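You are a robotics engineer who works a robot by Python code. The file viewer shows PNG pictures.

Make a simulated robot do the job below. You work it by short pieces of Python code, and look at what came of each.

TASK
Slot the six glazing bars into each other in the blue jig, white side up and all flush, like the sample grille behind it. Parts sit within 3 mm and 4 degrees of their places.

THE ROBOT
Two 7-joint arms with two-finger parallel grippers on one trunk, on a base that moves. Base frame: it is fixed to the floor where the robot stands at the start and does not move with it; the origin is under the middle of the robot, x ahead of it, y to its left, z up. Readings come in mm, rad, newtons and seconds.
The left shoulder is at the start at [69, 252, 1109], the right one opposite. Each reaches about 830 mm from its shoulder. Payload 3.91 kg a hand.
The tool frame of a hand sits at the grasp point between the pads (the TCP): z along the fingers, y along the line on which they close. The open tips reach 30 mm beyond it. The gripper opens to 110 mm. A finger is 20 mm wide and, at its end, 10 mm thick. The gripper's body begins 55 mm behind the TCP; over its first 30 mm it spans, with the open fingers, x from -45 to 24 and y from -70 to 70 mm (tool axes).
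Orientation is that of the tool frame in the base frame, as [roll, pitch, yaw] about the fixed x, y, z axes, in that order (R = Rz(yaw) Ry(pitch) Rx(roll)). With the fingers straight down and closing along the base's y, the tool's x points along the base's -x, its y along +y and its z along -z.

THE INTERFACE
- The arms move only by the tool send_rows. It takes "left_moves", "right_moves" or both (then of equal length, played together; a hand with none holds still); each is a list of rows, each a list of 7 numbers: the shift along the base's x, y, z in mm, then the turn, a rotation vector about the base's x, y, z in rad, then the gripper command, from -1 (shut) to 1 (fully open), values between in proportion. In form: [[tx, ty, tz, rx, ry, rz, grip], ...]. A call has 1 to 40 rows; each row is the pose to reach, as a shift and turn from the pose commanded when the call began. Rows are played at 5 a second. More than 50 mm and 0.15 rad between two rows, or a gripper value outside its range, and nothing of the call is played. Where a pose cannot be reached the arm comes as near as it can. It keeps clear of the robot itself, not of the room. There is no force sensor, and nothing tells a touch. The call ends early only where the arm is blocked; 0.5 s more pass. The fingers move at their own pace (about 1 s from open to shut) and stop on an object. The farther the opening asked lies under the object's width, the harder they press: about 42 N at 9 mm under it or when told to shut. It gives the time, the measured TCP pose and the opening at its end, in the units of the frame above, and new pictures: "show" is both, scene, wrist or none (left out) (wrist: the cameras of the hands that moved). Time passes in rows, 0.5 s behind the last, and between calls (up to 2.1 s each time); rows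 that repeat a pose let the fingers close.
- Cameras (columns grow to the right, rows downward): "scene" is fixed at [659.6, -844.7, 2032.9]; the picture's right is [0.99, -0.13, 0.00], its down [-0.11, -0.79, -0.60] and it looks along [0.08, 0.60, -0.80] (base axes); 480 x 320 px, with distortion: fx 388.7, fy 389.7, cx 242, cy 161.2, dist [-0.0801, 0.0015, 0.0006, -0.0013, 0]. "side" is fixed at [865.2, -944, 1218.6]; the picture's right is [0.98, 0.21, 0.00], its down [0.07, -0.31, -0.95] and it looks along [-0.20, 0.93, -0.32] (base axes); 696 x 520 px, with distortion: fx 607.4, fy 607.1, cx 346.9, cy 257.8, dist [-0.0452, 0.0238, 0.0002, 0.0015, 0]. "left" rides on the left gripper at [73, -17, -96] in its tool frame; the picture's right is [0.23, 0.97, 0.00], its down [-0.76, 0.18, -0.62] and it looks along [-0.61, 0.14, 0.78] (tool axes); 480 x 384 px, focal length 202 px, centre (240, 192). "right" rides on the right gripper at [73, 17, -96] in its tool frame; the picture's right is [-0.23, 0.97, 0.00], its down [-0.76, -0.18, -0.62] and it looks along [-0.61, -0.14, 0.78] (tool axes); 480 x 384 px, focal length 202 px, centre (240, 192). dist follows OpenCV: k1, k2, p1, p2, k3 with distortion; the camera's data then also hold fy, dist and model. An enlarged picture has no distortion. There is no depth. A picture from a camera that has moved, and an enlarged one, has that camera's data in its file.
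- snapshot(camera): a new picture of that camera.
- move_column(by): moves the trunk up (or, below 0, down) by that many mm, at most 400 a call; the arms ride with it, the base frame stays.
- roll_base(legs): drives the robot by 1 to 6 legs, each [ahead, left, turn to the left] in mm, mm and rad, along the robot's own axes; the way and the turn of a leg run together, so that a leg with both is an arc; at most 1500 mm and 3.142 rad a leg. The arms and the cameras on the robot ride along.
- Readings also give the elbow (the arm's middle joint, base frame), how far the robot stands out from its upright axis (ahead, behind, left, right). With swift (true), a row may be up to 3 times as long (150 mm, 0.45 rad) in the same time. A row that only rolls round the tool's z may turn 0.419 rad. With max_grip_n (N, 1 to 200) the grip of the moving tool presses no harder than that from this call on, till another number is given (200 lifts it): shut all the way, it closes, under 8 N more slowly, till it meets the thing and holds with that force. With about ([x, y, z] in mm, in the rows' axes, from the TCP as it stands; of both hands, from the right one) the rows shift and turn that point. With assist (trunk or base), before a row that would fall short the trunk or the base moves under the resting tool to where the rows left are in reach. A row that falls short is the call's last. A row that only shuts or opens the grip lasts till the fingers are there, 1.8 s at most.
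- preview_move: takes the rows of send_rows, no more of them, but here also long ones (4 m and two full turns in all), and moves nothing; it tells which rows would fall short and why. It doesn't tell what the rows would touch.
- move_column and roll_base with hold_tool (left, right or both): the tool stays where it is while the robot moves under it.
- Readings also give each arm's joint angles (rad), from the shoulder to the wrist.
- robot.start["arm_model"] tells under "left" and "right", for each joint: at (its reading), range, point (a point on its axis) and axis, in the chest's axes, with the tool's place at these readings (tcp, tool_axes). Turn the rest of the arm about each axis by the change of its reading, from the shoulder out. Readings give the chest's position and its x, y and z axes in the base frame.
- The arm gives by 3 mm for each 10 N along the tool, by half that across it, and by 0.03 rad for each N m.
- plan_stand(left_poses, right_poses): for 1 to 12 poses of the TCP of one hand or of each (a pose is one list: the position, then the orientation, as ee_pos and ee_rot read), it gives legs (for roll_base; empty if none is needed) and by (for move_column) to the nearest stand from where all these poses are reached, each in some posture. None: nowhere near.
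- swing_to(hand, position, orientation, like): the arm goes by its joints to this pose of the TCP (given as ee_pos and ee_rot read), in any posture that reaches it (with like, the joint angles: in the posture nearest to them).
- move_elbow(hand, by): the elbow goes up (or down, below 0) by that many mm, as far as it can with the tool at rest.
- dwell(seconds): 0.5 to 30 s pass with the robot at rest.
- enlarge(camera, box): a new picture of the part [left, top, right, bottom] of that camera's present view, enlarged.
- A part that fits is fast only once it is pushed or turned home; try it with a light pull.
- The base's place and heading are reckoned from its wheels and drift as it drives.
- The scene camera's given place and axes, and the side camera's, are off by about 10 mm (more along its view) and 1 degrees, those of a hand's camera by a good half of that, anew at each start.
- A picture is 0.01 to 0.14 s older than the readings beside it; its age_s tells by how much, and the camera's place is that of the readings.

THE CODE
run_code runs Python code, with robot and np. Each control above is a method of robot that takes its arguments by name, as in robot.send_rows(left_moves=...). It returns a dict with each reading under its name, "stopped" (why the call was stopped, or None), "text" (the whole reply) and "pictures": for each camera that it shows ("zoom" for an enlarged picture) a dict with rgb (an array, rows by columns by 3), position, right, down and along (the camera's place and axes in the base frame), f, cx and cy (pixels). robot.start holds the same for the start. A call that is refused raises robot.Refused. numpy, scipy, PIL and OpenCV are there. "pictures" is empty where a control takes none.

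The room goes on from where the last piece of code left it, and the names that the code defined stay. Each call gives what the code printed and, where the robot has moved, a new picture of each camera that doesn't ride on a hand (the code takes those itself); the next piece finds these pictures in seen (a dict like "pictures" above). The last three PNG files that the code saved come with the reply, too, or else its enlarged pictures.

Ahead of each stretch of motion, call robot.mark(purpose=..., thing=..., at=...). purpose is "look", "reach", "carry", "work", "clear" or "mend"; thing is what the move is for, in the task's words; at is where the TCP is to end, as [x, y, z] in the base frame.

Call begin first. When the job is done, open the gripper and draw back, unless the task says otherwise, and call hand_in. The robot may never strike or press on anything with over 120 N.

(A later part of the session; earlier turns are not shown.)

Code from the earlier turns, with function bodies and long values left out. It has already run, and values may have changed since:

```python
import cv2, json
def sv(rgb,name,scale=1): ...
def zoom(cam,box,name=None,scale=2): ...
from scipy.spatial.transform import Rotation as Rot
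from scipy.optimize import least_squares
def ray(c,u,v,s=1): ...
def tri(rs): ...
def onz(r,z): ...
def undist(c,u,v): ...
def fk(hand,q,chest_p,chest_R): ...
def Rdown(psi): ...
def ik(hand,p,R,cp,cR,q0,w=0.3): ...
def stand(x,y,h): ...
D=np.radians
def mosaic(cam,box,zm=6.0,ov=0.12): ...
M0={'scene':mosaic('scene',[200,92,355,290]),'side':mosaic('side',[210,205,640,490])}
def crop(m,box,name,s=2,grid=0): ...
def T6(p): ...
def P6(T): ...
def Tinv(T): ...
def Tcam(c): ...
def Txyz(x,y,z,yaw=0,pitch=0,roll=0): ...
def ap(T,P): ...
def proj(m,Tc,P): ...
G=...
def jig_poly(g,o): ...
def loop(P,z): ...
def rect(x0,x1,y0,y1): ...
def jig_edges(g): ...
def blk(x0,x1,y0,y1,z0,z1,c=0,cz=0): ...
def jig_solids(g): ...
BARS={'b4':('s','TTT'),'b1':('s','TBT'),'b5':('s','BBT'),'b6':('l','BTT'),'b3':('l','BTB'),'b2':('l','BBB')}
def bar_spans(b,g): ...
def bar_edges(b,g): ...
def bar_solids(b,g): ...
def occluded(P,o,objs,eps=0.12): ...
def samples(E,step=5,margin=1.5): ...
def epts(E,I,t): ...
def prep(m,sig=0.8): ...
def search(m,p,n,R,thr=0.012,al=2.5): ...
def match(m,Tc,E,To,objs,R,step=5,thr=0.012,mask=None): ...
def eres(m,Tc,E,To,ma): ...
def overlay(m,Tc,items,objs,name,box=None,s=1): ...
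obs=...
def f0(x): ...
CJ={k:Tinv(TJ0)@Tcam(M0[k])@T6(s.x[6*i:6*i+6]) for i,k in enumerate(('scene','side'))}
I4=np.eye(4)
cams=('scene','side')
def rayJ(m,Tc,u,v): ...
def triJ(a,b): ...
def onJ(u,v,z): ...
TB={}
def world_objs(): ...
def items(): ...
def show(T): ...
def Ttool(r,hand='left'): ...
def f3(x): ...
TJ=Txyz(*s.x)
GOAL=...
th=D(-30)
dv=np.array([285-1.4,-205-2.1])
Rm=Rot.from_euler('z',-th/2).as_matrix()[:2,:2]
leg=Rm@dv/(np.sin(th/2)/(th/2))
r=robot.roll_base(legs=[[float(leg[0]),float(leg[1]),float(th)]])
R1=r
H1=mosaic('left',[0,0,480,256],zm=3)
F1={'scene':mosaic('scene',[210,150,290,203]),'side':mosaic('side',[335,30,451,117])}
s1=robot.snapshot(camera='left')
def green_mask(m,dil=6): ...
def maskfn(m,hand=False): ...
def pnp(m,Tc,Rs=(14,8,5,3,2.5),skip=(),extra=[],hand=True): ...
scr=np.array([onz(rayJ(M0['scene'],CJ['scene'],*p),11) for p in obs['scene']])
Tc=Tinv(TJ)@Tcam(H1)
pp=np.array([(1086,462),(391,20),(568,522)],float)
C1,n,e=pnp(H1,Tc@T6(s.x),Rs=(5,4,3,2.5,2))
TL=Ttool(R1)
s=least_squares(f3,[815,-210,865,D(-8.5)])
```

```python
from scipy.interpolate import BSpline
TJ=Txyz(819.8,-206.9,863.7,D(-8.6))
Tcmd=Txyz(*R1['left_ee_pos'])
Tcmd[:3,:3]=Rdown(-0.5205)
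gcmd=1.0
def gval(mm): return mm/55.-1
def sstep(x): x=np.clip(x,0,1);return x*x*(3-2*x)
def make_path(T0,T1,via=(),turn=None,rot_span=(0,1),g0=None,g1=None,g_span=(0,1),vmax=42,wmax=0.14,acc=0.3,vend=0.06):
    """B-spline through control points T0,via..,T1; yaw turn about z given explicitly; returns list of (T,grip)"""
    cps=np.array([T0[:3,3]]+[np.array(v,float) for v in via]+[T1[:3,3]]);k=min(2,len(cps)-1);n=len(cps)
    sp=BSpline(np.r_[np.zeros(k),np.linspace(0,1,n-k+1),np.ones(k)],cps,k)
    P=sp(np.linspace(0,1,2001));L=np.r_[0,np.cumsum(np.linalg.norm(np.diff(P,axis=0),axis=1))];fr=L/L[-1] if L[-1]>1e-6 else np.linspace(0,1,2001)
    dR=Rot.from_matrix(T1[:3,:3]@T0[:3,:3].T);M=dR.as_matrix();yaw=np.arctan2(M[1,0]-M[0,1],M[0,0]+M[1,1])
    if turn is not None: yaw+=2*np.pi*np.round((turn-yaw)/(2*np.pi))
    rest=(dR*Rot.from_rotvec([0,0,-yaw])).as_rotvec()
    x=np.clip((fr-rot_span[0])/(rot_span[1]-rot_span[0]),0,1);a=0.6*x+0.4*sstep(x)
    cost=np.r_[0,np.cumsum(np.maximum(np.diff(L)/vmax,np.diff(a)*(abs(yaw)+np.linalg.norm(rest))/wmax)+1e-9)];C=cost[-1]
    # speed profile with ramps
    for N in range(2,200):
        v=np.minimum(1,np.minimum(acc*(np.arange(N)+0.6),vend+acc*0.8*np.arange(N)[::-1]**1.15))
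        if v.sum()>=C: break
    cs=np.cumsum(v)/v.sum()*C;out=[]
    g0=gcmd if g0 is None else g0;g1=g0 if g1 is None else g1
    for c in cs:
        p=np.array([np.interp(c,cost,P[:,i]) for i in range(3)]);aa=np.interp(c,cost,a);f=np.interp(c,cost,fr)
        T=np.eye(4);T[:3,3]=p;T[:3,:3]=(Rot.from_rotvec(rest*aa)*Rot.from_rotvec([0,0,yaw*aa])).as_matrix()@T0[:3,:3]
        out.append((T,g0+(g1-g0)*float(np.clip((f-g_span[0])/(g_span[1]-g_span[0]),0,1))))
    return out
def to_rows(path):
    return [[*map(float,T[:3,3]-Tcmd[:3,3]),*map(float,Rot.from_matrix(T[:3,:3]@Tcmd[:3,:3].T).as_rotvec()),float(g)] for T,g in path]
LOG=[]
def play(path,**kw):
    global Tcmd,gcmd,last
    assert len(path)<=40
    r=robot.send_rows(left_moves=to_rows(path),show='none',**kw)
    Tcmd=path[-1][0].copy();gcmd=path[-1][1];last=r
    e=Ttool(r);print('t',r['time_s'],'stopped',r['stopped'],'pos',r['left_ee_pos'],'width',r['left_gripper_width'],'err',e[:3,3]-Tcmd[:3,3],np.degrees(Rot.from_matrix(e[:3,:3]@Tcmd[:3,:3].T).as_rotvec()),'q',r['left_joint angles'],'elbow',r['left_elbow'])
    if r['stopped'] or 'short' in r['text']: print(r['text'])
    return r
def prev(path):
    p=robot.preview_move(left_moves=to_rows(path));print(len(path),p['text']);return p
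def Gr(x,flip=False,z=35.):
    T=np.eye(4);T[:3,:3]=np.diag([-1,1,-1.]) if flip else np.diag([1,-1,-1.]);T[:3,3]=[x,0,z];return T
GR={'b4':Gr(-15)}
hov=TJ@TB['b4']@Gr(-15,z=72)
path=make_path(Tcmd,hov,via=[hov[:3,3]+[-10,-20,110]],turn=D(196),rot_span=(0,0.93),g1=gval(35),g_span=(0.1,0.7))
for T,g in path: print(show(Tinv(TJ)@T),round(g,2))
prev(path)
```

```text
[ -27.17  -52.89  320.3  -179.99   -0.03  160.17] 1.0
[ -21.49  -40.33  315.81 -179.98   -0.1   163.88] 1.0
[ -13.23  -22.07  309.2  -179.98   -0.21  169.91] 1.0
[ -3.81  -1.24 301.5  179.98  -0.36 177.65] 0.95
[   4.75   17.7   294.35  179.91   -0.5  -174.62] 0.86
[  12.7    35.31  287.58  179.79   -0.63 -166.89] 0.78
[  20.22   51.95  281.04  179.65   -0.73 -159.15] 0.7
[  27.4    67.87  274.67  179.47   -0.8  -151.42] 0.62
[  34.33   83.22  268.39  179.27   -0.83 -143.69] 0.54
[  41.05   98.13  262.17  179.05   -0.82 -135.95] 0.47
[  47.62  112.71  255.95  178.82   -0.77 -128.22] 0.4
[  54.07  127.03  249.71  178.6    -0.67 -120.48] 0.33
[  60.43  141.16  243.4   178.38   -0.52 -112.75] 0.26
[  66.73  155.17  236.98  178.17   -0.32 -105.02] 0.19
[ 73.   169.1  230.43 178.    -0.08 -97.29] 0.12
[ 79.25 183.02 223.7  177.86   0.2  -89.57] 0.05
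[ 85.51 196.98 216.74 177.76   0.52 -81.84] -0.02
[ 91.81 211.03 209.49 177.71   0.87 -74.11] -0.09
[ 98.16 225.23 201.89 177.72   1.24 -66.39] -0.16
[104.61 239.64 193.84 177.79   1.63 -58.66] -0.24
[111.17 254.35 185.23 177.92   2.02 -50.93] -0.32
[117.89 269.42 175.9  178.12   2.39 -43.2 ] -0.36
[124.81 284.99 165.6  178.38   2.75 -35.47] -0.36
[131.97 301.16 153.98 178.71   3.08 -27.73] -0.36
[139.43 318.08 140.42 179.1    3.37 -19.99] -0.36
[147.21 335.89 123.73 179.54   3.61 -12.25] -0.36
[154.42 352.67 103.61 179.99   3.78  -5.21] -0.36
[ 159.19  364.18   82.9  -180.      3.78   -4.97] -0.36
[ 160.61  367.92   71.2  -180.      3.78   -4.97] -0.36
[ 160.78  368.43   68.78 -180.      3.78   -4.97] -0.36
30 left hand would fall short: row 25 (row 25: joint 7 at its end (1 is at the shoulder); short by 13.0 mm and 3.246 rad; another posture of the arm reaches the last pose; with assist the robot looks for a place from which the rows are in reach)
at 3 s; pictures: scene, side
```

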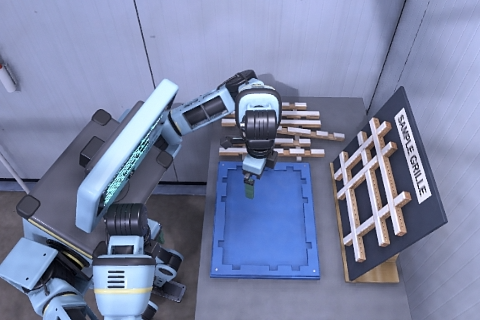

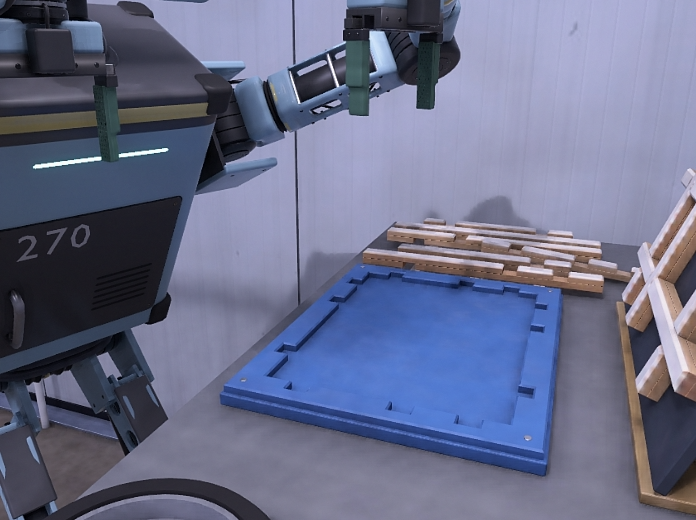

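```python
def to_rows(path):
    rows=[];pv=np.zeros(3)
    for T,g in path:
        rv=Rot.from_matrix(T[:3,:3]@Tcmd[:3,:3].T).as_rotvec();n=np.linalg.norm(rv)
        if n>1e-6:
            alt=rv*(n-2*np.pi)/n
            if np.linalg.norm(alt-pv)<np.linalg.norm(rv-pv): rv=alt
        pv=rv;rows.append([*map(float,T[:3,3]-Tcmd[:3,3]),*map(float,rv),float(g)])
    return rows
prev(path);print(np.array(to_rows(path))[-8:])
```

```text
30 every row is in reach
[[ 203.82  316.02 -156.5     0.08   -0.01    2.89   -0.36]
 [ 213.32  330.94 -168.12    0.09   -0.02    3.03   -0.36]
 [ 223.22  346.56 -181.68    0.09   -0.02    3.16   -0.36]
 [ 233.58  363.   -198.37    0.1    -0.03    3.3    -0.36]
 [ 243.22  378.51 -218.49    0.11   -0.04    3.42   -0.36]
 [ 249.66  389.18 -239.2     0.11   -0.04    3.42   -0.36]
 [ 251.62  392.67 -250.9     0.11   -0.04    3.42   -0.36]
 [ 251.86  393.15 -253.32    0.11   -0.04    3.42   -0.36]]
at 3 s; pictures: scene, side
```

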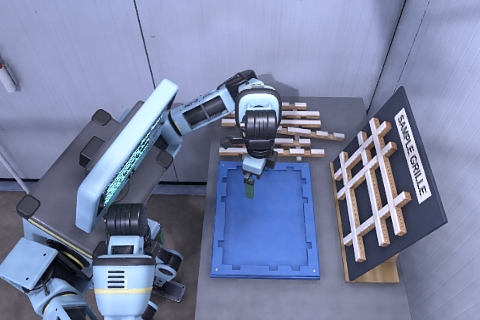

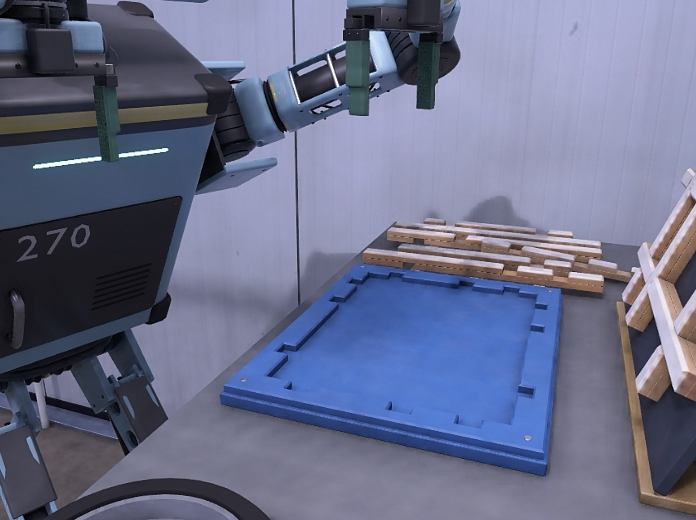

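```python
g4=TJ@TB['b4']@GR['b4']
robot.mark(purpose='reach',thing='first glazing bar (short, three notches on top)',at=[float(v) for v in g4[:3,3]])
R2=play(path)
H2=mosaic('left',[0,0,480,256],zm=3)
F2={'scene':mosaic('scene',[262,92,342,145]),'side':mosaic('side',[490,185,606,272])}
sv(H2['rgb'],'a.png');sv(F2['scene']['rgb'],'b.png',2);sv(F2['side']['rgb'],'c.png',1.5)
```

```text
t 9.1 stopped None pos [1032.6, 133.8, 932.5] width 34.7 err [-1.26  0.45  0.02] [ 0.33 -0.26  0.14] q [2.3, 1.262, -1.864, 1.014, -1.473, 1.6, 0.024] elbow [741.2, 181.8, 1130.9]
at 9 s; pictures: scene, side, a.png, b.png, c.png
```

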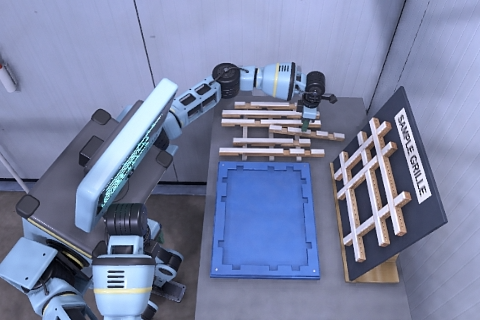

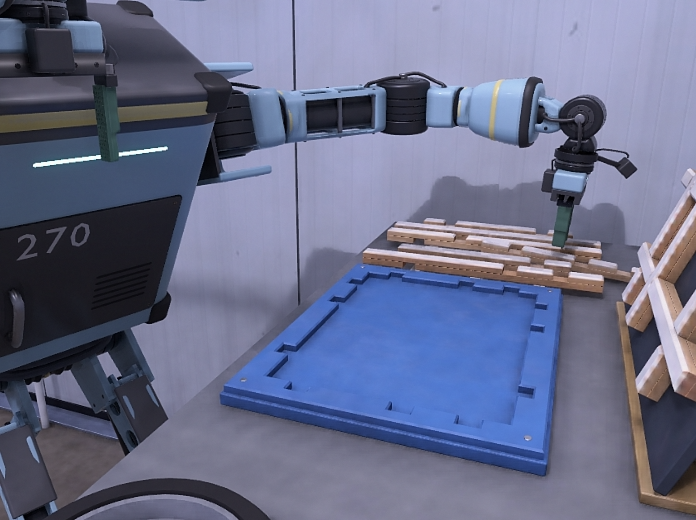

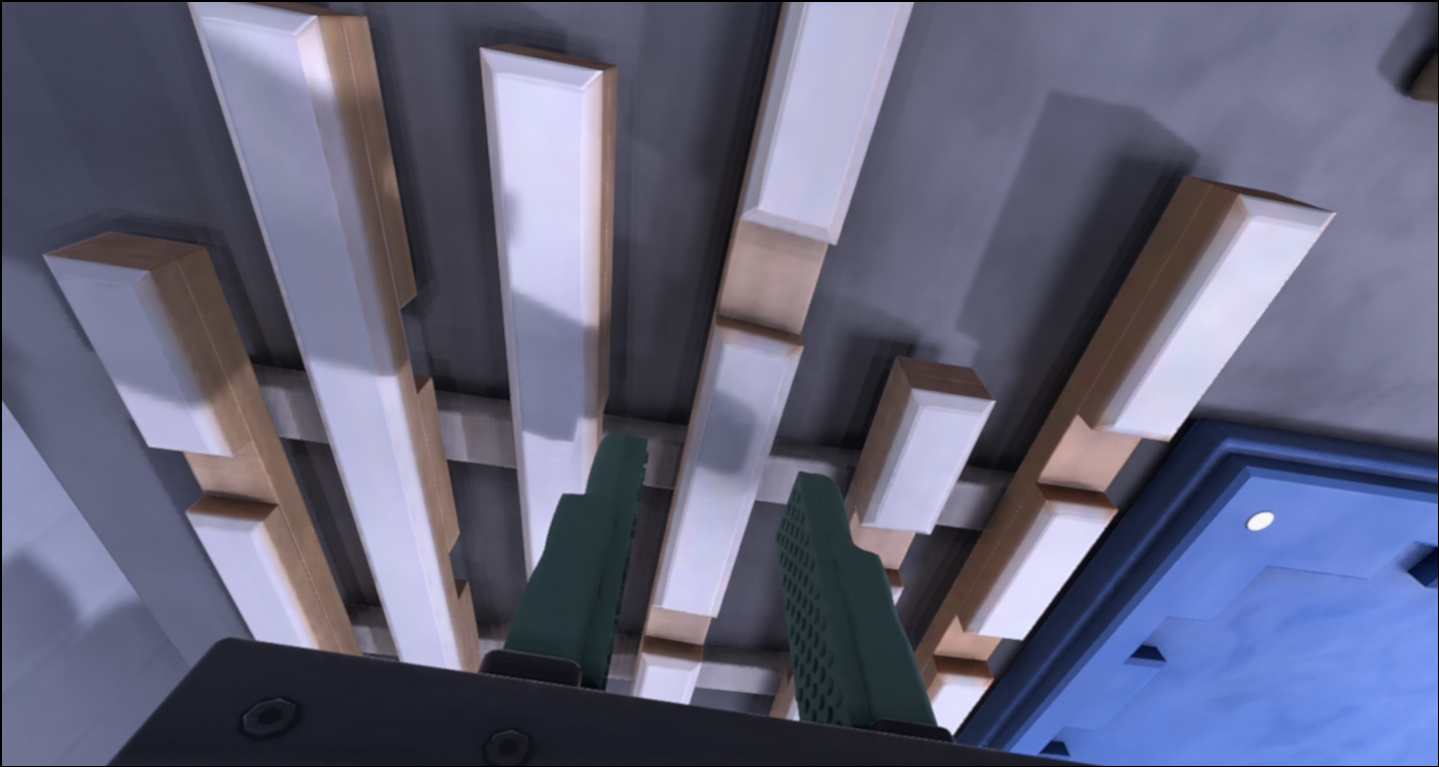

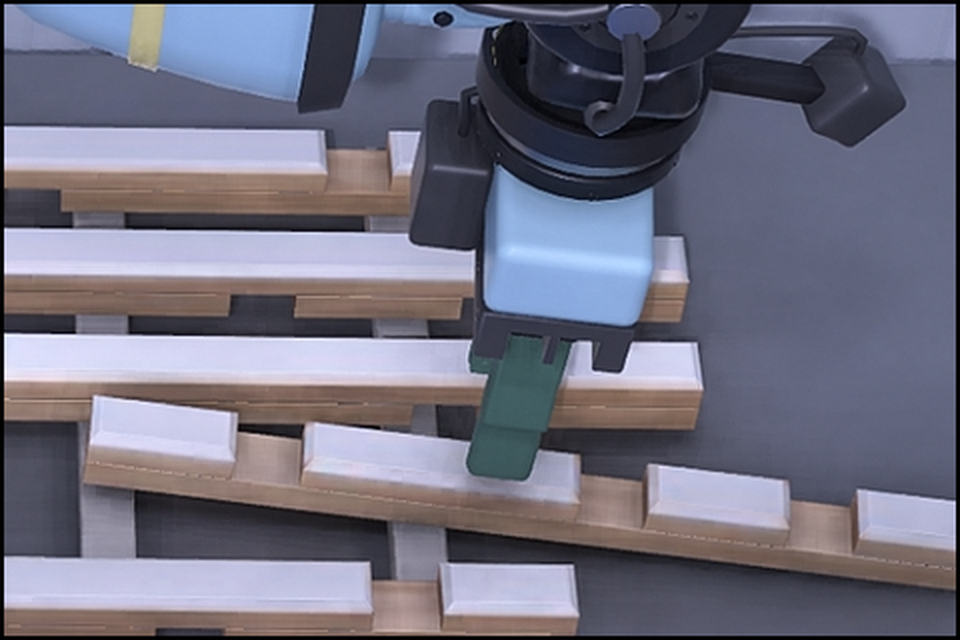

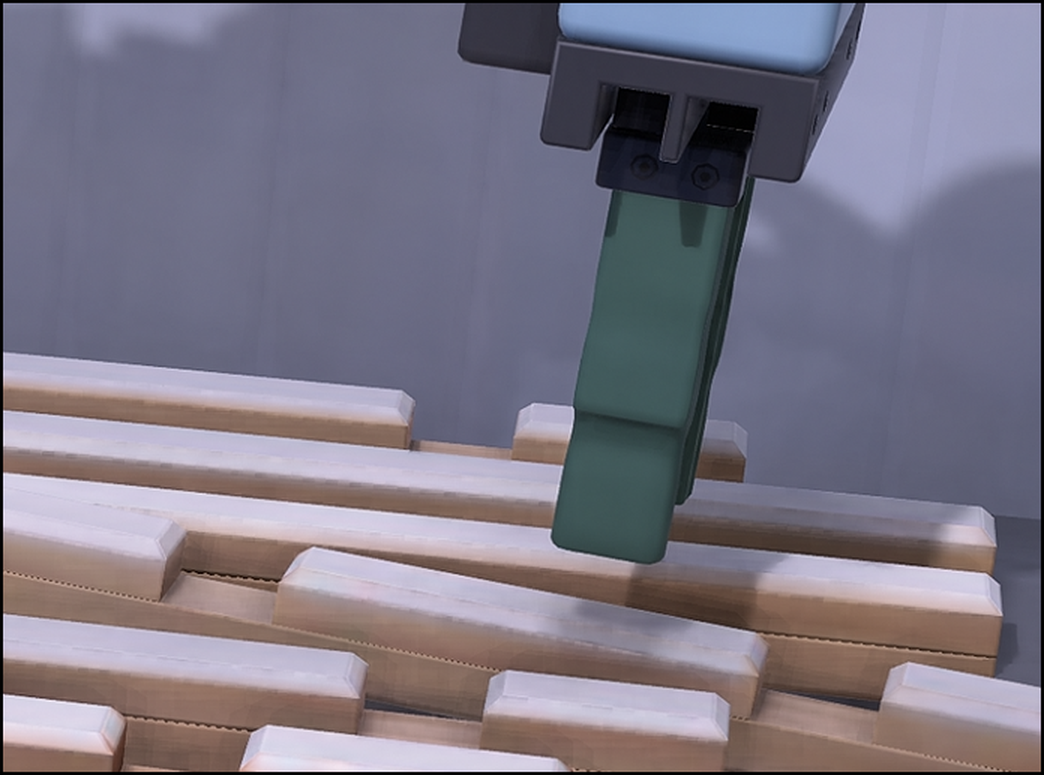

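```python
X0=Tinv(Ttool(R1))@Tinv(Tinv(TJ))@C1
print('X from view 1',show(X0))
Tc=Tinv(TJ)@Ttool(R2)@X0
def bp(b,p): return ap(TB[b],p)
hz=G['h']-G['cz']
P3=np.array([scr[1],bp('b6',(200,-11,hz)),bp('b5',(150,-11,hz)),bp('b1',(-150,-11,hz)),bp('b3',(-200,-11,hz))])
pp=np.array([(1260,521),(1335,212),(995,400),(44,256),(481,48)],float)
s=least_squares(lambda x:np.r_[(proj(H2,Tc@T6(x),P3)-pp).ravel()],np.zeros(6));print(s.x,s.fun)
C2,n,e=pnp(H2,Tc@T6(s.x),Rs=(5,4,3,2.5));print(show(C2),n,e)
print('X from view 2',show(Tinv(Ttool(R2))@TJ@C2))
overlay(H2,C2,items(),world_objs(),'a.png',None,1)
crop(H1,[400,370,1040,600],'b.png',2.4);crop(H2,[560,400,900,600],'c.png',4)
```

```text
X from view 1 [ 76.6  -15.22 -98.69 -39.11   0.25  76.54]
[-6.43  0.19  0.18 -0.01  0.    0.  ] [ 1.45 -1.24 -0.55  0.85 -0.08  0.12 -0.26 -0.73 -0.09  0.49]
[240.38 381.96 162.93 137.49   0.84 -81.42] 750 0.39846200883382255
X from view 2 [ 73.44 -20.66 -98.82 -39.09   0.36  76.58]
at 9 s; pictures: a.png, b.png, c.png
```

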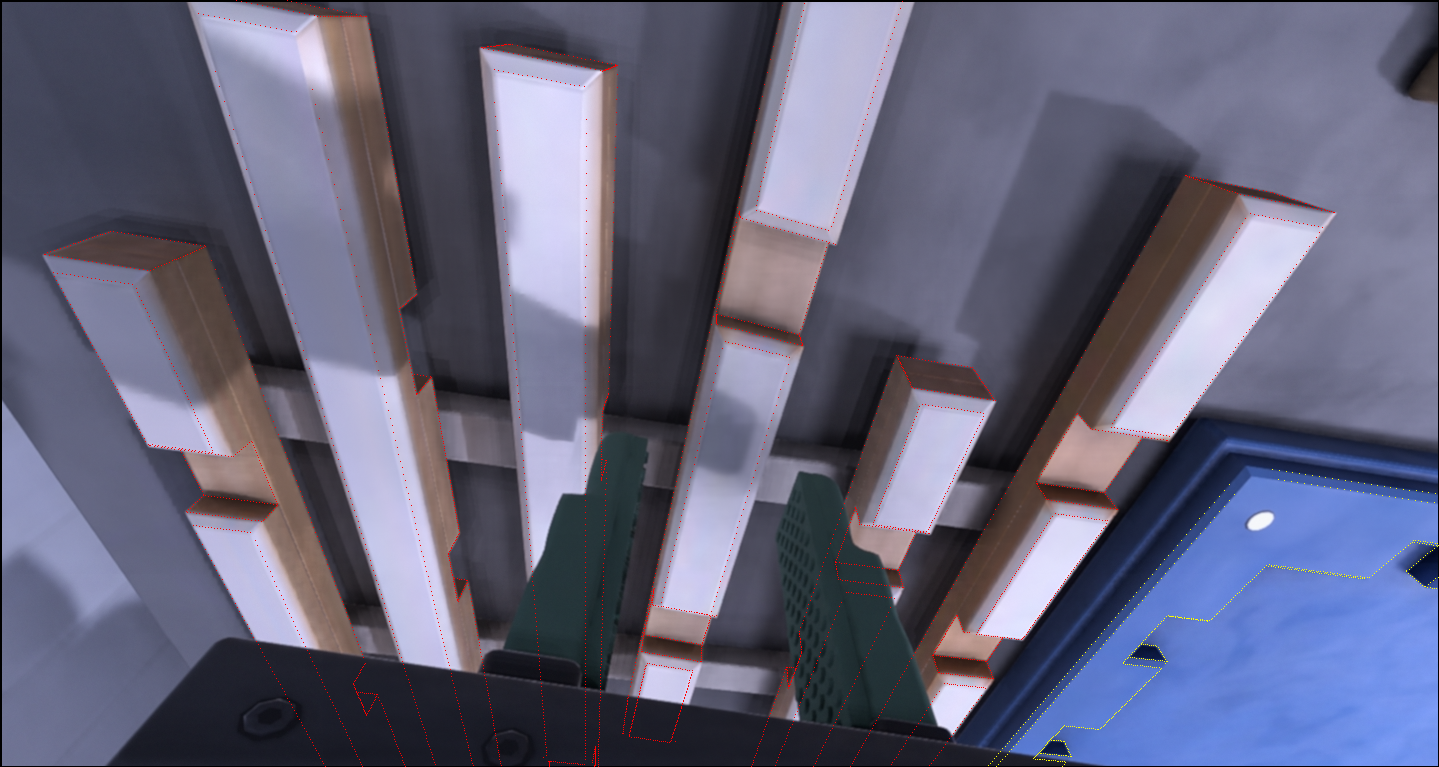

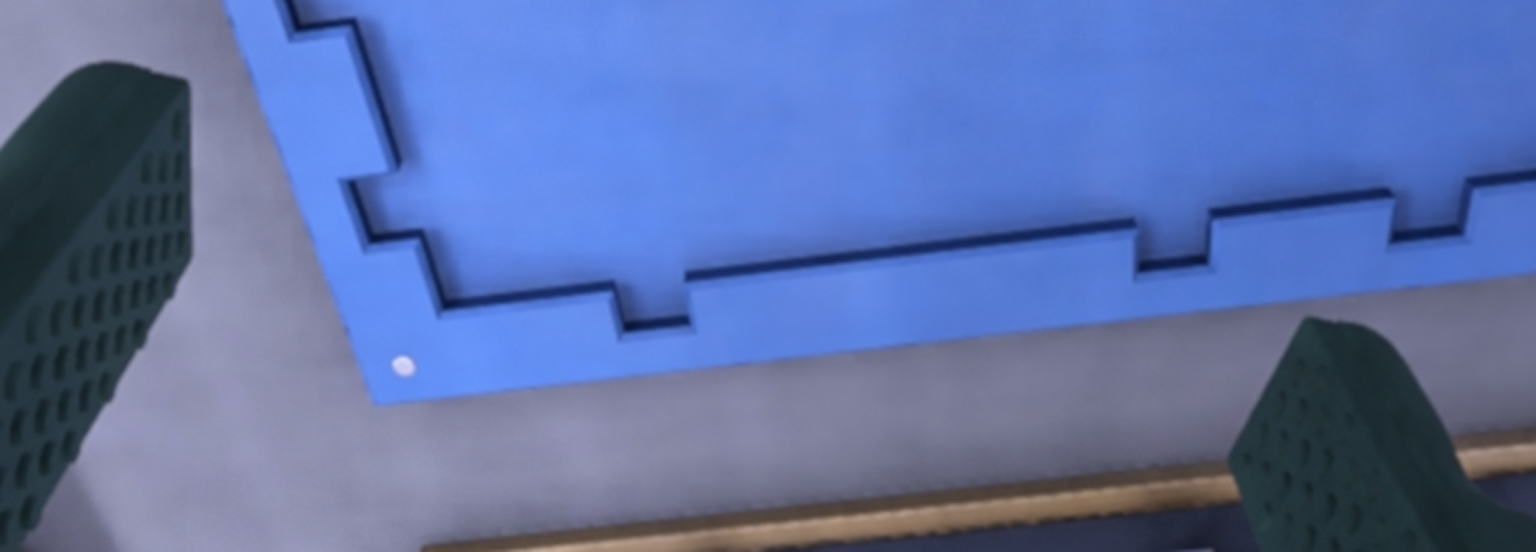

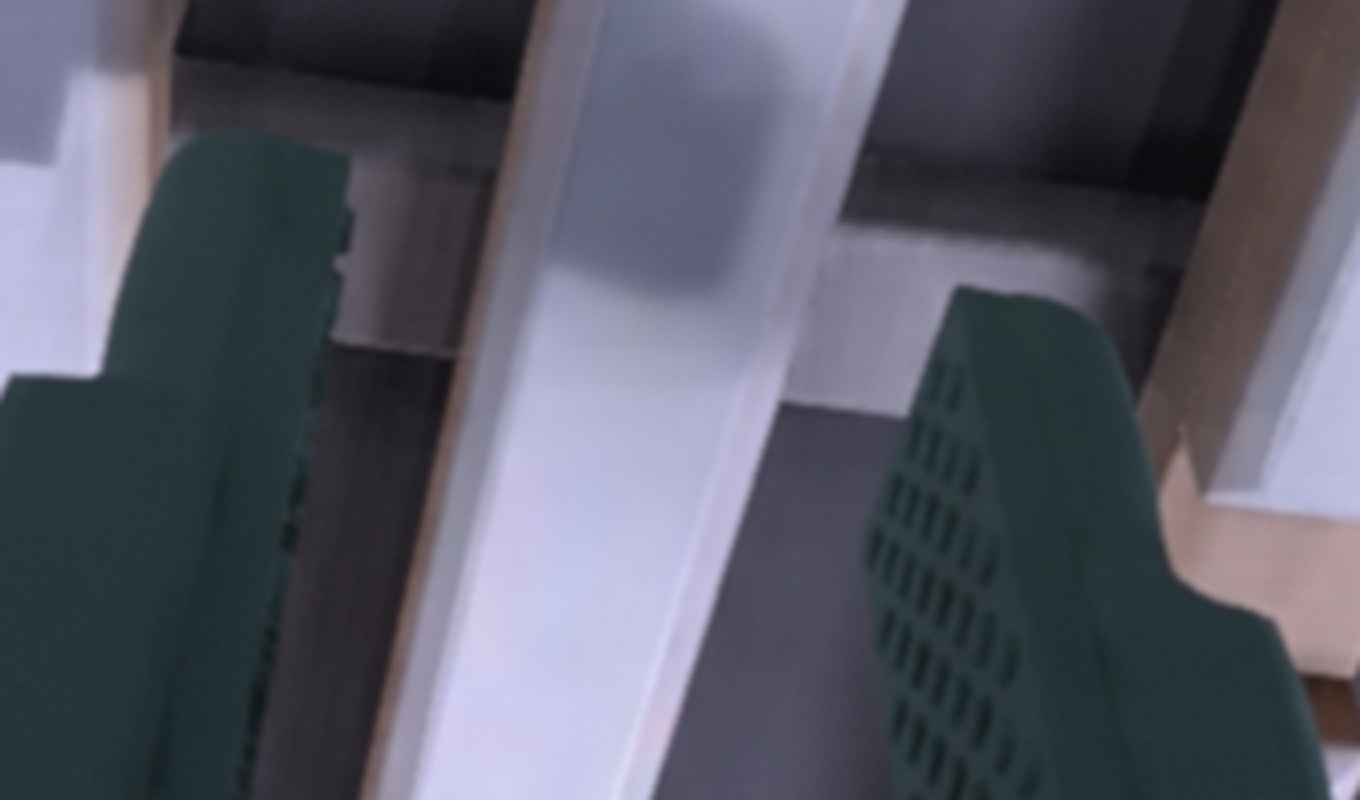

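```python
FO=[(H1,(10,-55.05,30),(479.3,403.0)),(H1,(-10,-55.05,30),(479.7,477.2)),(H1,(10,55.05,30),(943.9,501.4)),(H1,(-10,55.05,30),(911.4,560.5)),
    (H2,(10,-17.4,30),(647.1,438.4)),(H2,(10,17.4,30),(798.4,470.6)),(H2,(-10,17.4,30),(774.9,536.6))]
def ff(x):
    X=X0@T6(x[:6]);return np.concatenate([proj(m,X,np.array(P)+[0,np.sign(P[1])*x[6],0])-p for m,P,p in FO])
s=least_squares(lambda x:np.r_[ff(x),x[3:6]/0.003,x[6]/1.0],np.zeros(7));print(show(X0@T6(s.x[:6])),s.x[6],s.fun)
Xf=X0@T6(s.x[:6])
VIEWS=[(Ttool(R1),C1),(Ttool(R2),C2)]
for T,C in VIEWS: print('TJ',show(T@Xf@Tinv(C)),'tool in jig',show(C@Tinv(Xf)))
print('tool in bar',show(Tinv(TB['b4'])@C2@Tinv(Xf)))
def finger_edges(op):
    E=[]
    for sg in (-1,1):
        y=sg*op/2;y2=sg*(op/2+10)
        E+=[[(10,y,-45),(10,y,30)],[(-10,y,-45),(-10,y,30)],[(10,y,30),(-10,y,30)],[(10,y2,30),(-10,y2,30)],[(10,y2,0),(10,y2,30)],[(-10,y2,0),(-10,y2,30)],[(10,y,30),(10,y2,30)],[(-10,y,30),(-10,y2,30)]]
    return np.array(E,float)
Tt=C2@Tinv(Xf)
overlay(F2['side'],CJ['side'],[(finger_edges(34.7),Tt,(255,255,0))],[],'a.png',[300,100,560,420],3)
overlay(F2['scene'],CJ['scene'],[(finger_edges(34.7),Tt,(255,255,0))],[],'b.png',[200,140,330,260],7)
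overlay(F1['side'],CJ['side'],[(finger_edges(110.1),C1@Tinv(Xf),(255,255,0))],[],'c.png',None,1.6)
```

```text
[ 75.8  -17.28 -98.9  -39.16   0.22  76.65] 1.004629605417523 [-0.34 -1.07  0.31  1.74 -0.27 -0.74 -1.71  1.91  0.23 -0.7   1.04 -0.58  0.6  -0.26 -0.3  -0.56  0.37  1.  ]
TJ [ 819.82 -209.65  863.96   -0.04   -0.05   -8.71] tool in jig [ -29.53  -55.53  321.82 -179.99   -0.06  159.  ]
TJ [ 820.66 -209.92  863.11    0.13    0.09   -8.68] tool in jig [ 157.55  371.92   68.78 -179.75    3.51   -4.74]
tool in bar [ -18.51    3.2    71.77 -179.76   -0.28    0.23]
at 9 s; pictures: a.png, b.png, c.png
```

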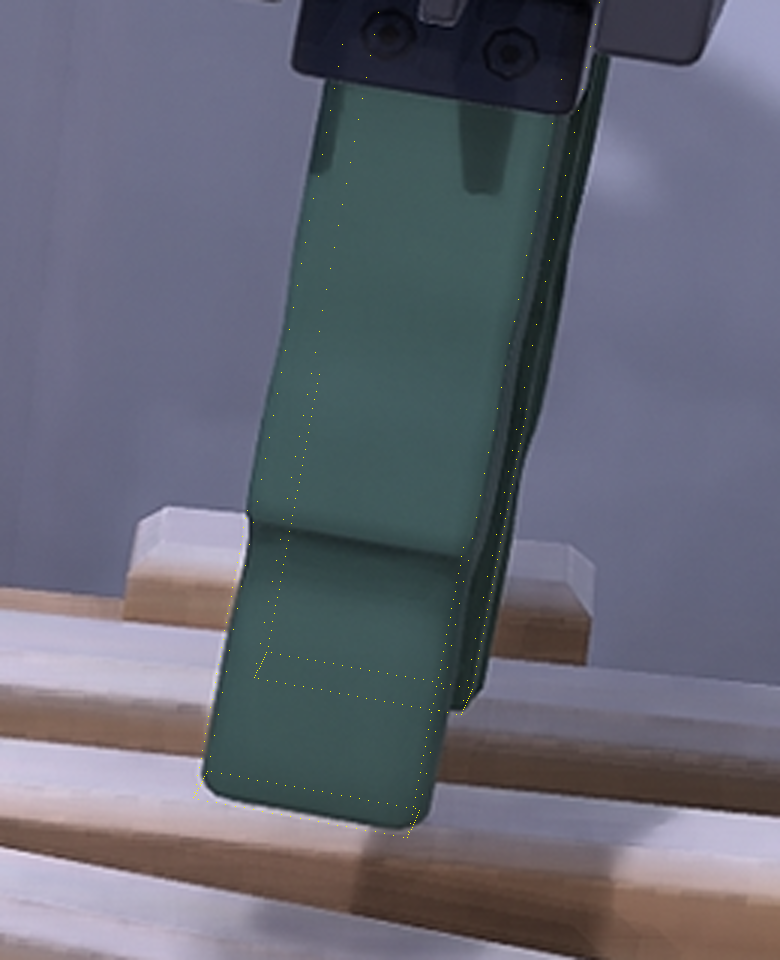

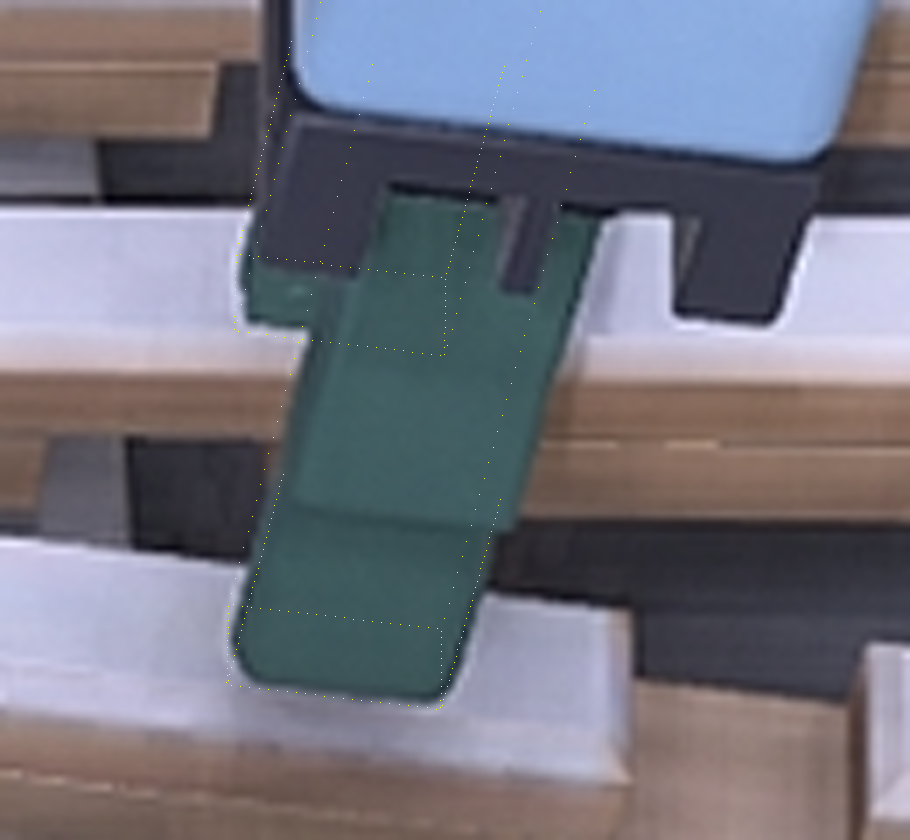

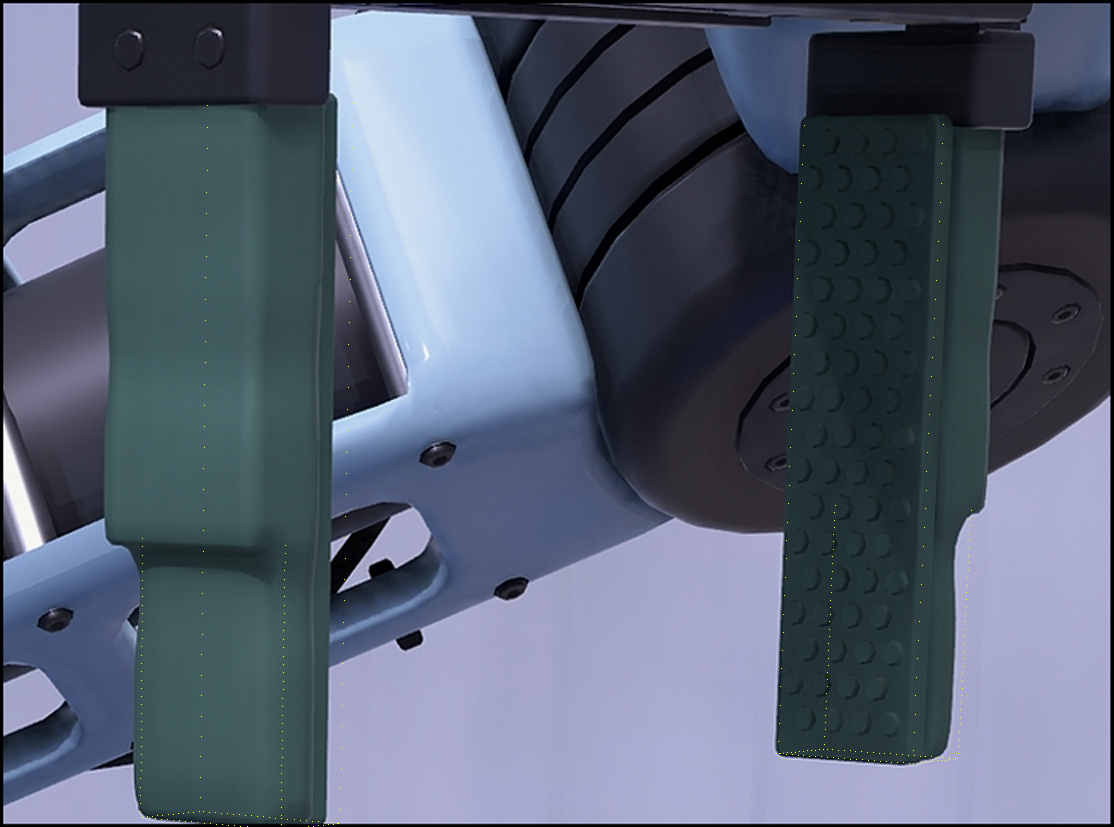

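```python
X=Xf.copy();X[0,3]-=0.5
TJ=Txyz(820.3,-209.8,863.5,D(-8.69))
def corrected(Tmeas,Tdes,k=1.0):
    """commanded pose that takes the tool from measured to desired (both in the jig frame)"""
    A=TJ@Tmeas;B=TJ@Tdes;T=Tcmd.copy();T[:3,3]+=B[:3,3]-A[:3,3];T[:3,:3]=B[:3,:3]@A[:3,:3].T@Tcmd[:3,:3];return T
tgt=corrected(C2@Tinv(X),TB['b4']@GR['b4'])
v=tgt[:3,3]-tgt[:3,2]*25
path=make_path(Tcmd,tgt,via=[v],rot_span=(0,0.5),vmax=14,acc=0.5,vend=0.2)
for T,g in path: print(show(Tinv(TJ)@T),g)
path+=[(tgt,-1.0)]
R3=play(path)
H3=mosaic('left',[0,0,480,256],zm=3);sv(H3['rgb'],'a.png')
```

```text
[159.78 370.6   65.27 179.96   3.83  -4.92] -0.36363636363636376
[160.36 369.15  55.14 179.8    4.    -5.07] -0.36363636363636376
[160.15 368.37  42.34 179.75   4.06  -5.12] -0.36363636363636376
[159.74 368.24  34.65 179.75   4.06  -5.12] -0.36363636363636376
[159.57 368.24  32.09 179.75   4.06  -5.12] -0.36363636363636376
t 10.8 stopped None pos [1032.0, 130.9, 897.9] width 21.4 err [-1.67  0.8   2.31] [-0.01  0.01  0.29] q [2.21, 1.253, -1.866, 1.007, -1.438, 1.522, 0.023] elbow [743.8, 177.4, 1122.5]
at 11 s; pictures: scene, side, a.png
```

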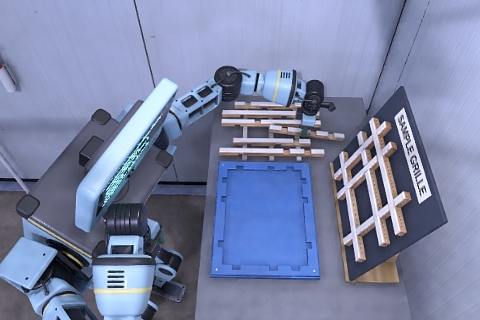

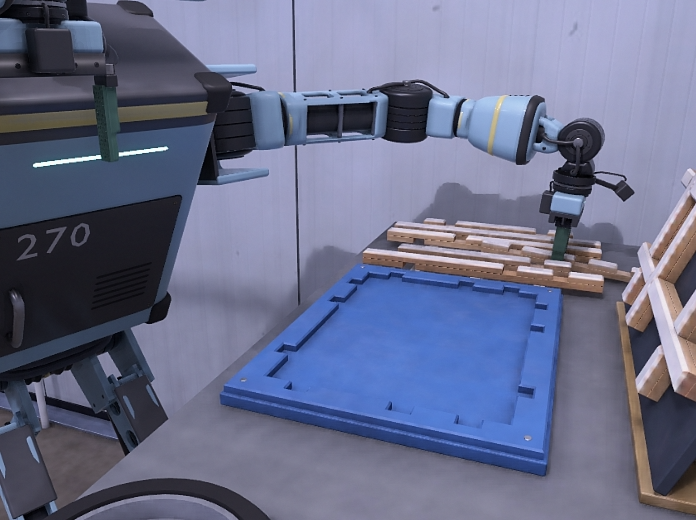

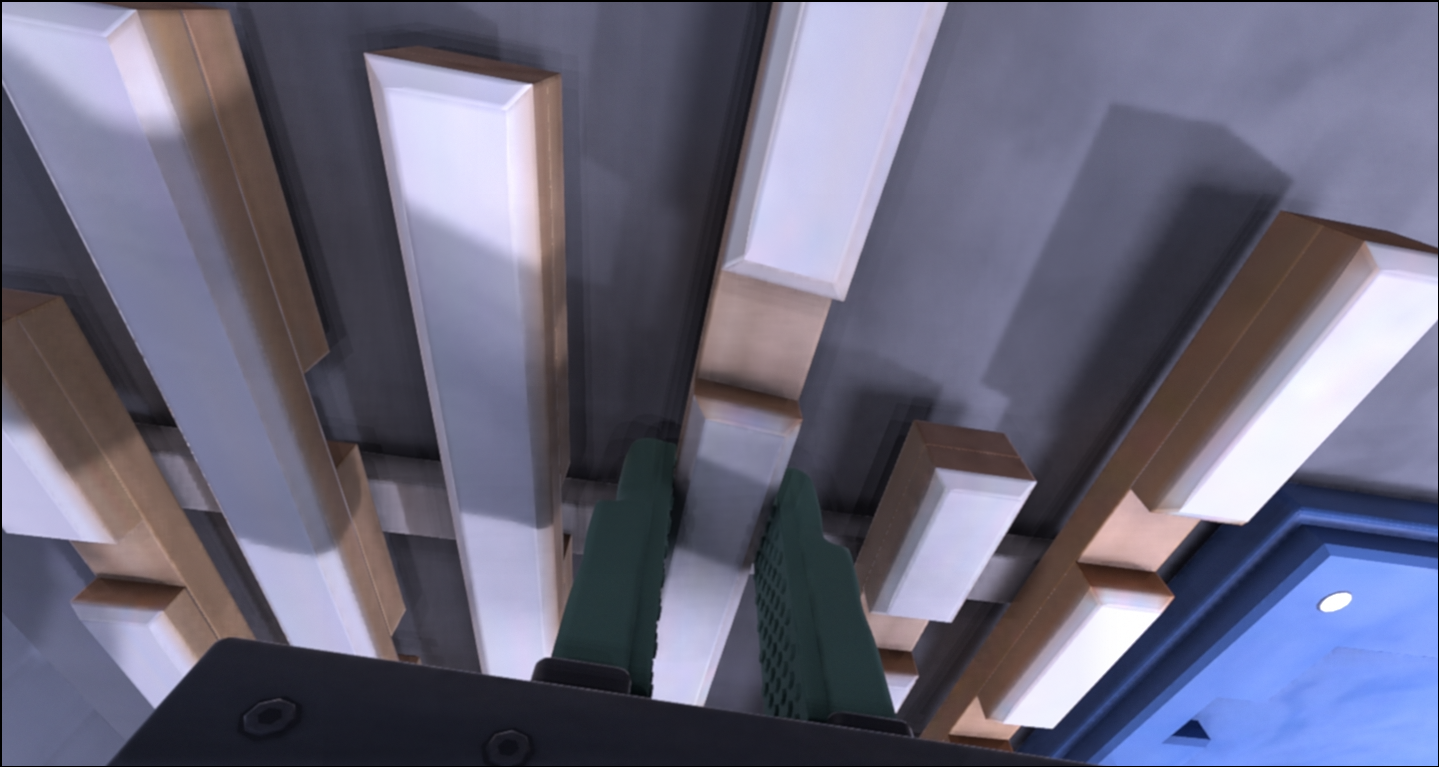

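```python
def fitbar(b,T,views,Rs=(8,5,3,2.5),prior=(3.,0.02),others=True):
    E=bar_edges(b,G);T00=T.copy();mks=[maskfn(m,h) for m,_,h in views]
    for R in Rs:
        ob=[(T,bar_solids(b,G))]+([(I4,jig_solids(G))]+[(TB[o],bar_solids(o,G)) for o in TB if o!=b] if others else [])
        ms=[match(m,Tc,E,T,ob,R*(0.7 if m['cam']=='scene' else 1),step=2.5,thr=0.02,mask=mk) for (m,Tc,h),mk in zip(views,mks)]
        def f(x):
            Tn=T@T6(x);d=P6(Tinv(T00)@Tn)
            return np.concatenate([eres(m,Tc,E,Tn,ma) for (m,Tc,h),ma in zip(views,ms)]+[d[:3]/prior[0],d[3:]/prior[1]])
        s=least_squares(f,np.zeros(6),loss='cauchy',f_scale=max(0.3,R/6),x_scale='jac');T=T@T6(s.x)
    return T,[len(ma['I']) for ma in ms],round(float(np.median(abs(s.fun))),2)
Tc=Tinv(TJ)@Ttool(R3)@X
C3,n,e=pnp(H3,Tc,Rs=(12,8,5,3,2.5),skip=('b4',));print(show(C3@Tinv(X)),n,e,'reading',show(Tinv(TJ)@Ttool(R3)))
VIEWS.append((Ttool(R3),C3))
Tb,n,e=fitbar('b4',TB['b4'],[(H3,C3,True)]);print(show(Tb),n,e,show(TB['b4']))
TB['b4']=Tb
GH=Tinv(Tb)@C3@Tinv(X);print('tool in bar',show(GH))
overlay(H3,C3,items(),world_objs(),'a.png',None,1)
def J(p): return ap(TJ,p)
hov=TJ@Txyz(0,0,22)@GOAL['b4']@GH
p0=ap(Tinv(TJ),Tcmd[:3,3]);p1=ap(Tinv(TJ),hov[:3,3])
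path=make_path(Tcmd,hov,via=[J(p0+[0,0,62]),J([10,300,115]),J([p1[0],p1[1]+40,115]),J([p1[0],p1[1],95])],rot_span=(0.08,0.7))
for T,g in path:
    B=Tinv(TJ)@T@Tinv(GH);print(show(B),ap(B,[150,-11,0]),ap(B,[-150,-11,0]))
prev(path)
```

```text
[158.23 368.51  31.2  179.72   3.98  -4.77] 448 0.4085137058967484 reading [157.79 368.77  34.4  179.74   4.07  -4.83]
[171.59 367.47  -3.67   0.01   2.51  -4.8 ] [102] 0.31 [170.96 367.55  -4.05   0.     3.78  -4.97]
tool in bar [-14.91  -0.07  34.24 179.71   1.47   0.03]
[172.58 367.     4.67   0.04   2.59  -5.15] [320.84 342.6   -2.11] [ 22.35 369.49  11.43]
[168.56 365.17  24.01   0.04   2.59  -5.15] [316.81 340.77  17.23] [ 18.33 367.66  30.77]
[150.86 357.1   49.34   0.04   2.55  -5.07] [299.15 332.89  42.66] [  0.62 359.39  56.01]
[116.72 341.56  66.05   0.06   2.34  -4.66] [265.21 318.42  59.91] [-33.55 342.77  72.17]
[ 80.83 322.43  72.21   0.07   2.08  -4.14] [229.54 300.63  66.75] [-69.48 322.28  77.65]
[ 54.27 291.34  75.84   0.08   1.79  -3.55] [203.23 271.08  71.15] [-96.05 289.64  80.5 ]
[ 36.95 254.02  78.09   0.08   1.47  -2.92] [186.15 235.41  74.23] [-113.36  250.66   81.91]
[ 25.67 214.36  79.44   0.07   1.14  -2.27] [175.08 197.44  76.44] [-124.62  209.29   82.41]
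[ 18.33 173.73  80.22   0.06   0.82  -1.63] [167.94 158.47  78.06] [-131.91  167.     82.35]
[ 13.72 132.66  80.59   0.05   0.52  -1.04] [163.49 118.95  79.22] [-136.45  124.38   81.94]
[10.91 91.41 80.66  0.02  0.26 -0.51] [160.81  79.06  79.97] [-139.18   81.76   81.33]
[ 8.33 50.11 80.42  0.    0.05 -0.09] [158.31  38.87  80.29] [-141.69   39.36   80.54]
[ 5.71  8.74 79.71  0.    0.   -0.  ] [155.71  -2.26  79.71] [-144.29   -2.26   79.71]
[  3.15 -32.64  78.28   0.     0.    -0.  ] [153.15 -43.64  78.28] [-146.85  -43.64   78.28]
[  0.81 -73.93  75.22   0.     0.    -0.  ] [150.81 -84.93  75.22] [-149.19  -84.93   75.22]
[  -0.   -106.74   60.1     0.      0.     -0.  ] [ 150.   -117.74   60.1 ] [-150.   -117.74   60.1 ]
[  -0.   -114.24   36.9     0.      0.     -0.  ] [ 150.   -125.24   36.9 ] [-150.   -125.24   36.9 ]
[  -0.   -115.09   24.49    0.      0.     -0.  ] [ 150.   -126.09   24.49] [-150.   -126.09   24.49]
[  -0.   -115.11   22.      0.      0.     -0.  ] [ 150.   -126.11   22.  ] [-150.   -126.11   22.  ]
19 every row is in reach
at 11 s; pictures: scene, side, a.png
```

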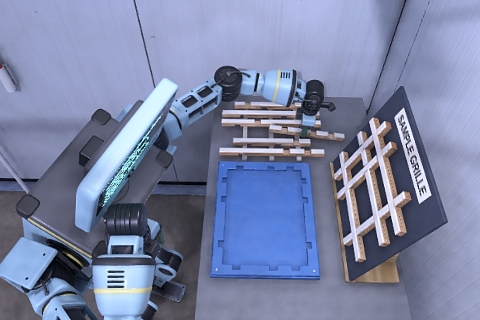

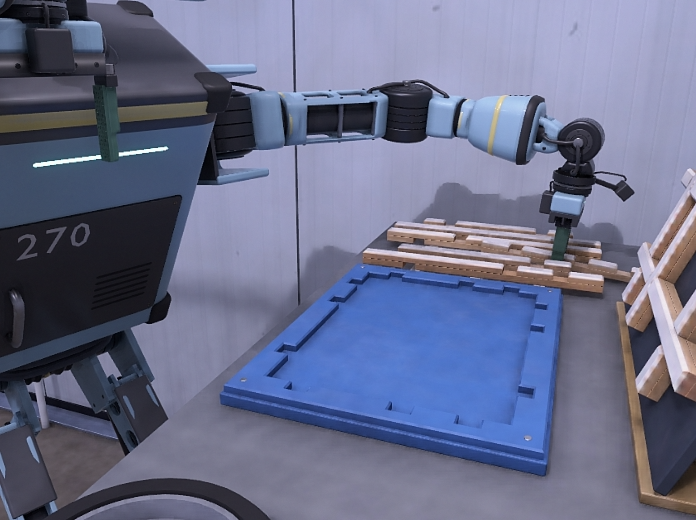

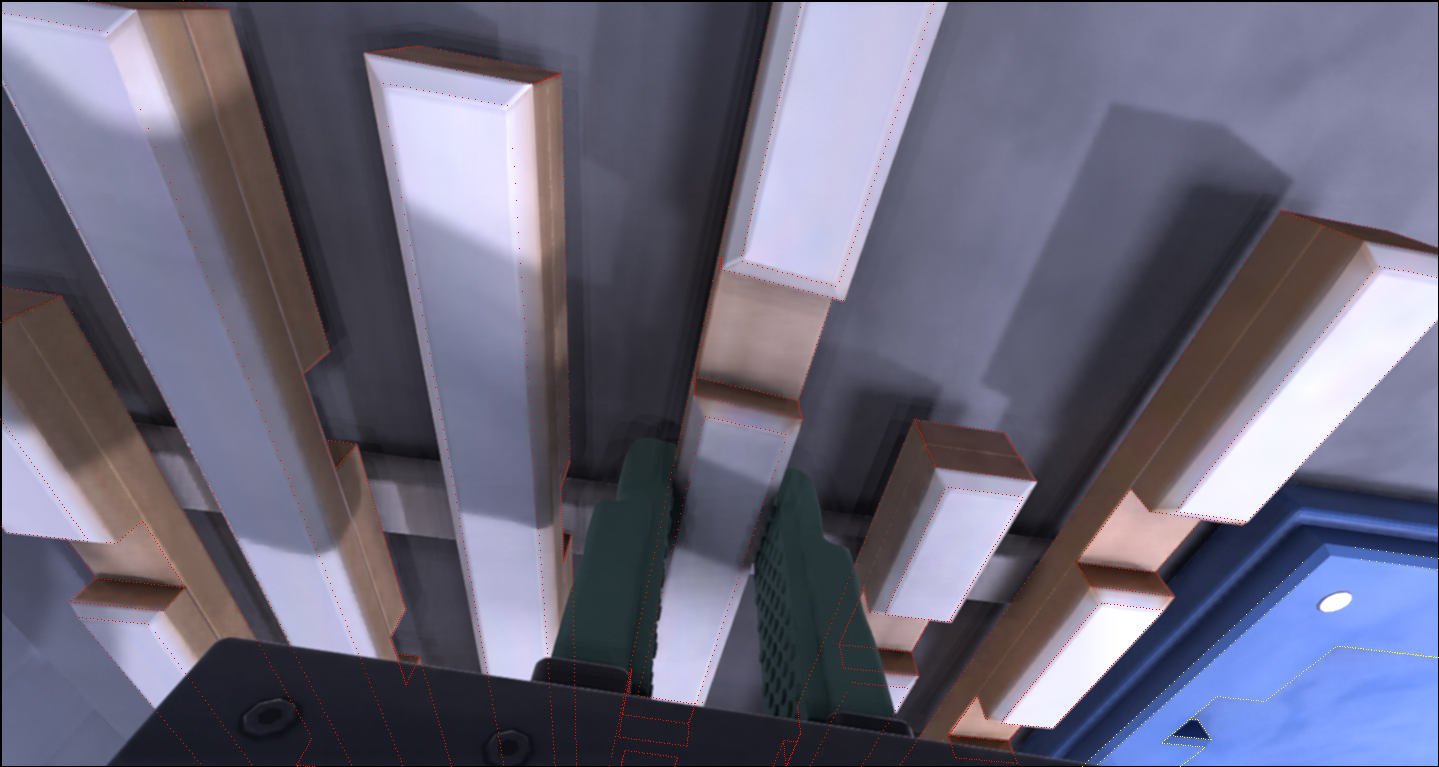

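```python
def rawpx(cam,P):
    c=robot.start['pictures'][cam];Q=ap(Tinv(CJ[cam]),P);K=np.array([[c['f'],0,c['cx']],[0,c['fy'],c['cy']],[0,0,1]])
    return cv2.projectPoints(Q.reshape(-1,1,3),np.zeros(3),np.zeros(3),K,c['dist'])[0].reshape(-1,2)
def barshots(b,T,pad=7):
    L=G['Ls'] if BARS[b][0]=='s' else G['Ll']
    P=ap(T,[(x,y,z) for x in(-L/2-8,L/2+8) for y in(-14,14) for z in(-22,26)]);out={}
    for c in cams:
        p=rawpx(c,P);out[c]=mosaic(c,[p[:,0].min()-pad,p[:,1].min()-pad,p[:,0].max()+pad,p[:,1].max()+pad])
    return out
S=barshots('b4',TB['b4'])
Tb,n,e=fitbar('b4',TB['b4'],[(H3,C3,True),(S['scene'],CJ['scene'],False),(S['side'],CJ['side'],False)],Rs=(10,6,4,3,2.5));print(show(Tb),n,e)
TB['b4']=Tb;GH=Tinv(Tb)@C3@Tinv(X);print('tool in bar',show(GH))
assert abs(show(GH)[0]+15)<2 and abs(show(GH)[4])<2
hov=TJ@Txyz(0,0,22)@GOAL['b4']@GH
p0=ap(Tinv(TJ),Tcmd[:3,3]);p1=ap(Tinv(TJ),hov[:3,3])
path=make_path(Tcmd,hov,via=[J(p0+[0,0,70]),J([10,300,115]),J([p1[0],p1[1]+40,115]),J([p1[0],p1[1],95])],rot_span=(0.08,0.7))
robot.mark(purpose='carry',thing='first glazing bar into its slot in the blue jig',at=[float(v) for v in (TJ@GOAL['b4']@GH)[:3,3]])
R4=play(path)
```

```text
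[171.   367.54  -3.82   0.09   3.82  -4.92] [102, 361, 271] 0.28
tool in bar [-15.11  -0.08  34.08 179.61   0.16   0.15]
t 14.9 stopped None pos [786.4, -320.8, 919.8] width 21.5 err [-1.56  0.58  0.22] [0.08 0.11 0.01] q [2.325, 0.616, -1.866, 1.869, -1.419, 1.363, 1.581] elbow [806.9, -16.7, 1165.4]
at 15 s; pictures: scene, side, 116_zoom.png, 117_zoom.png, 118_zoom.png
```

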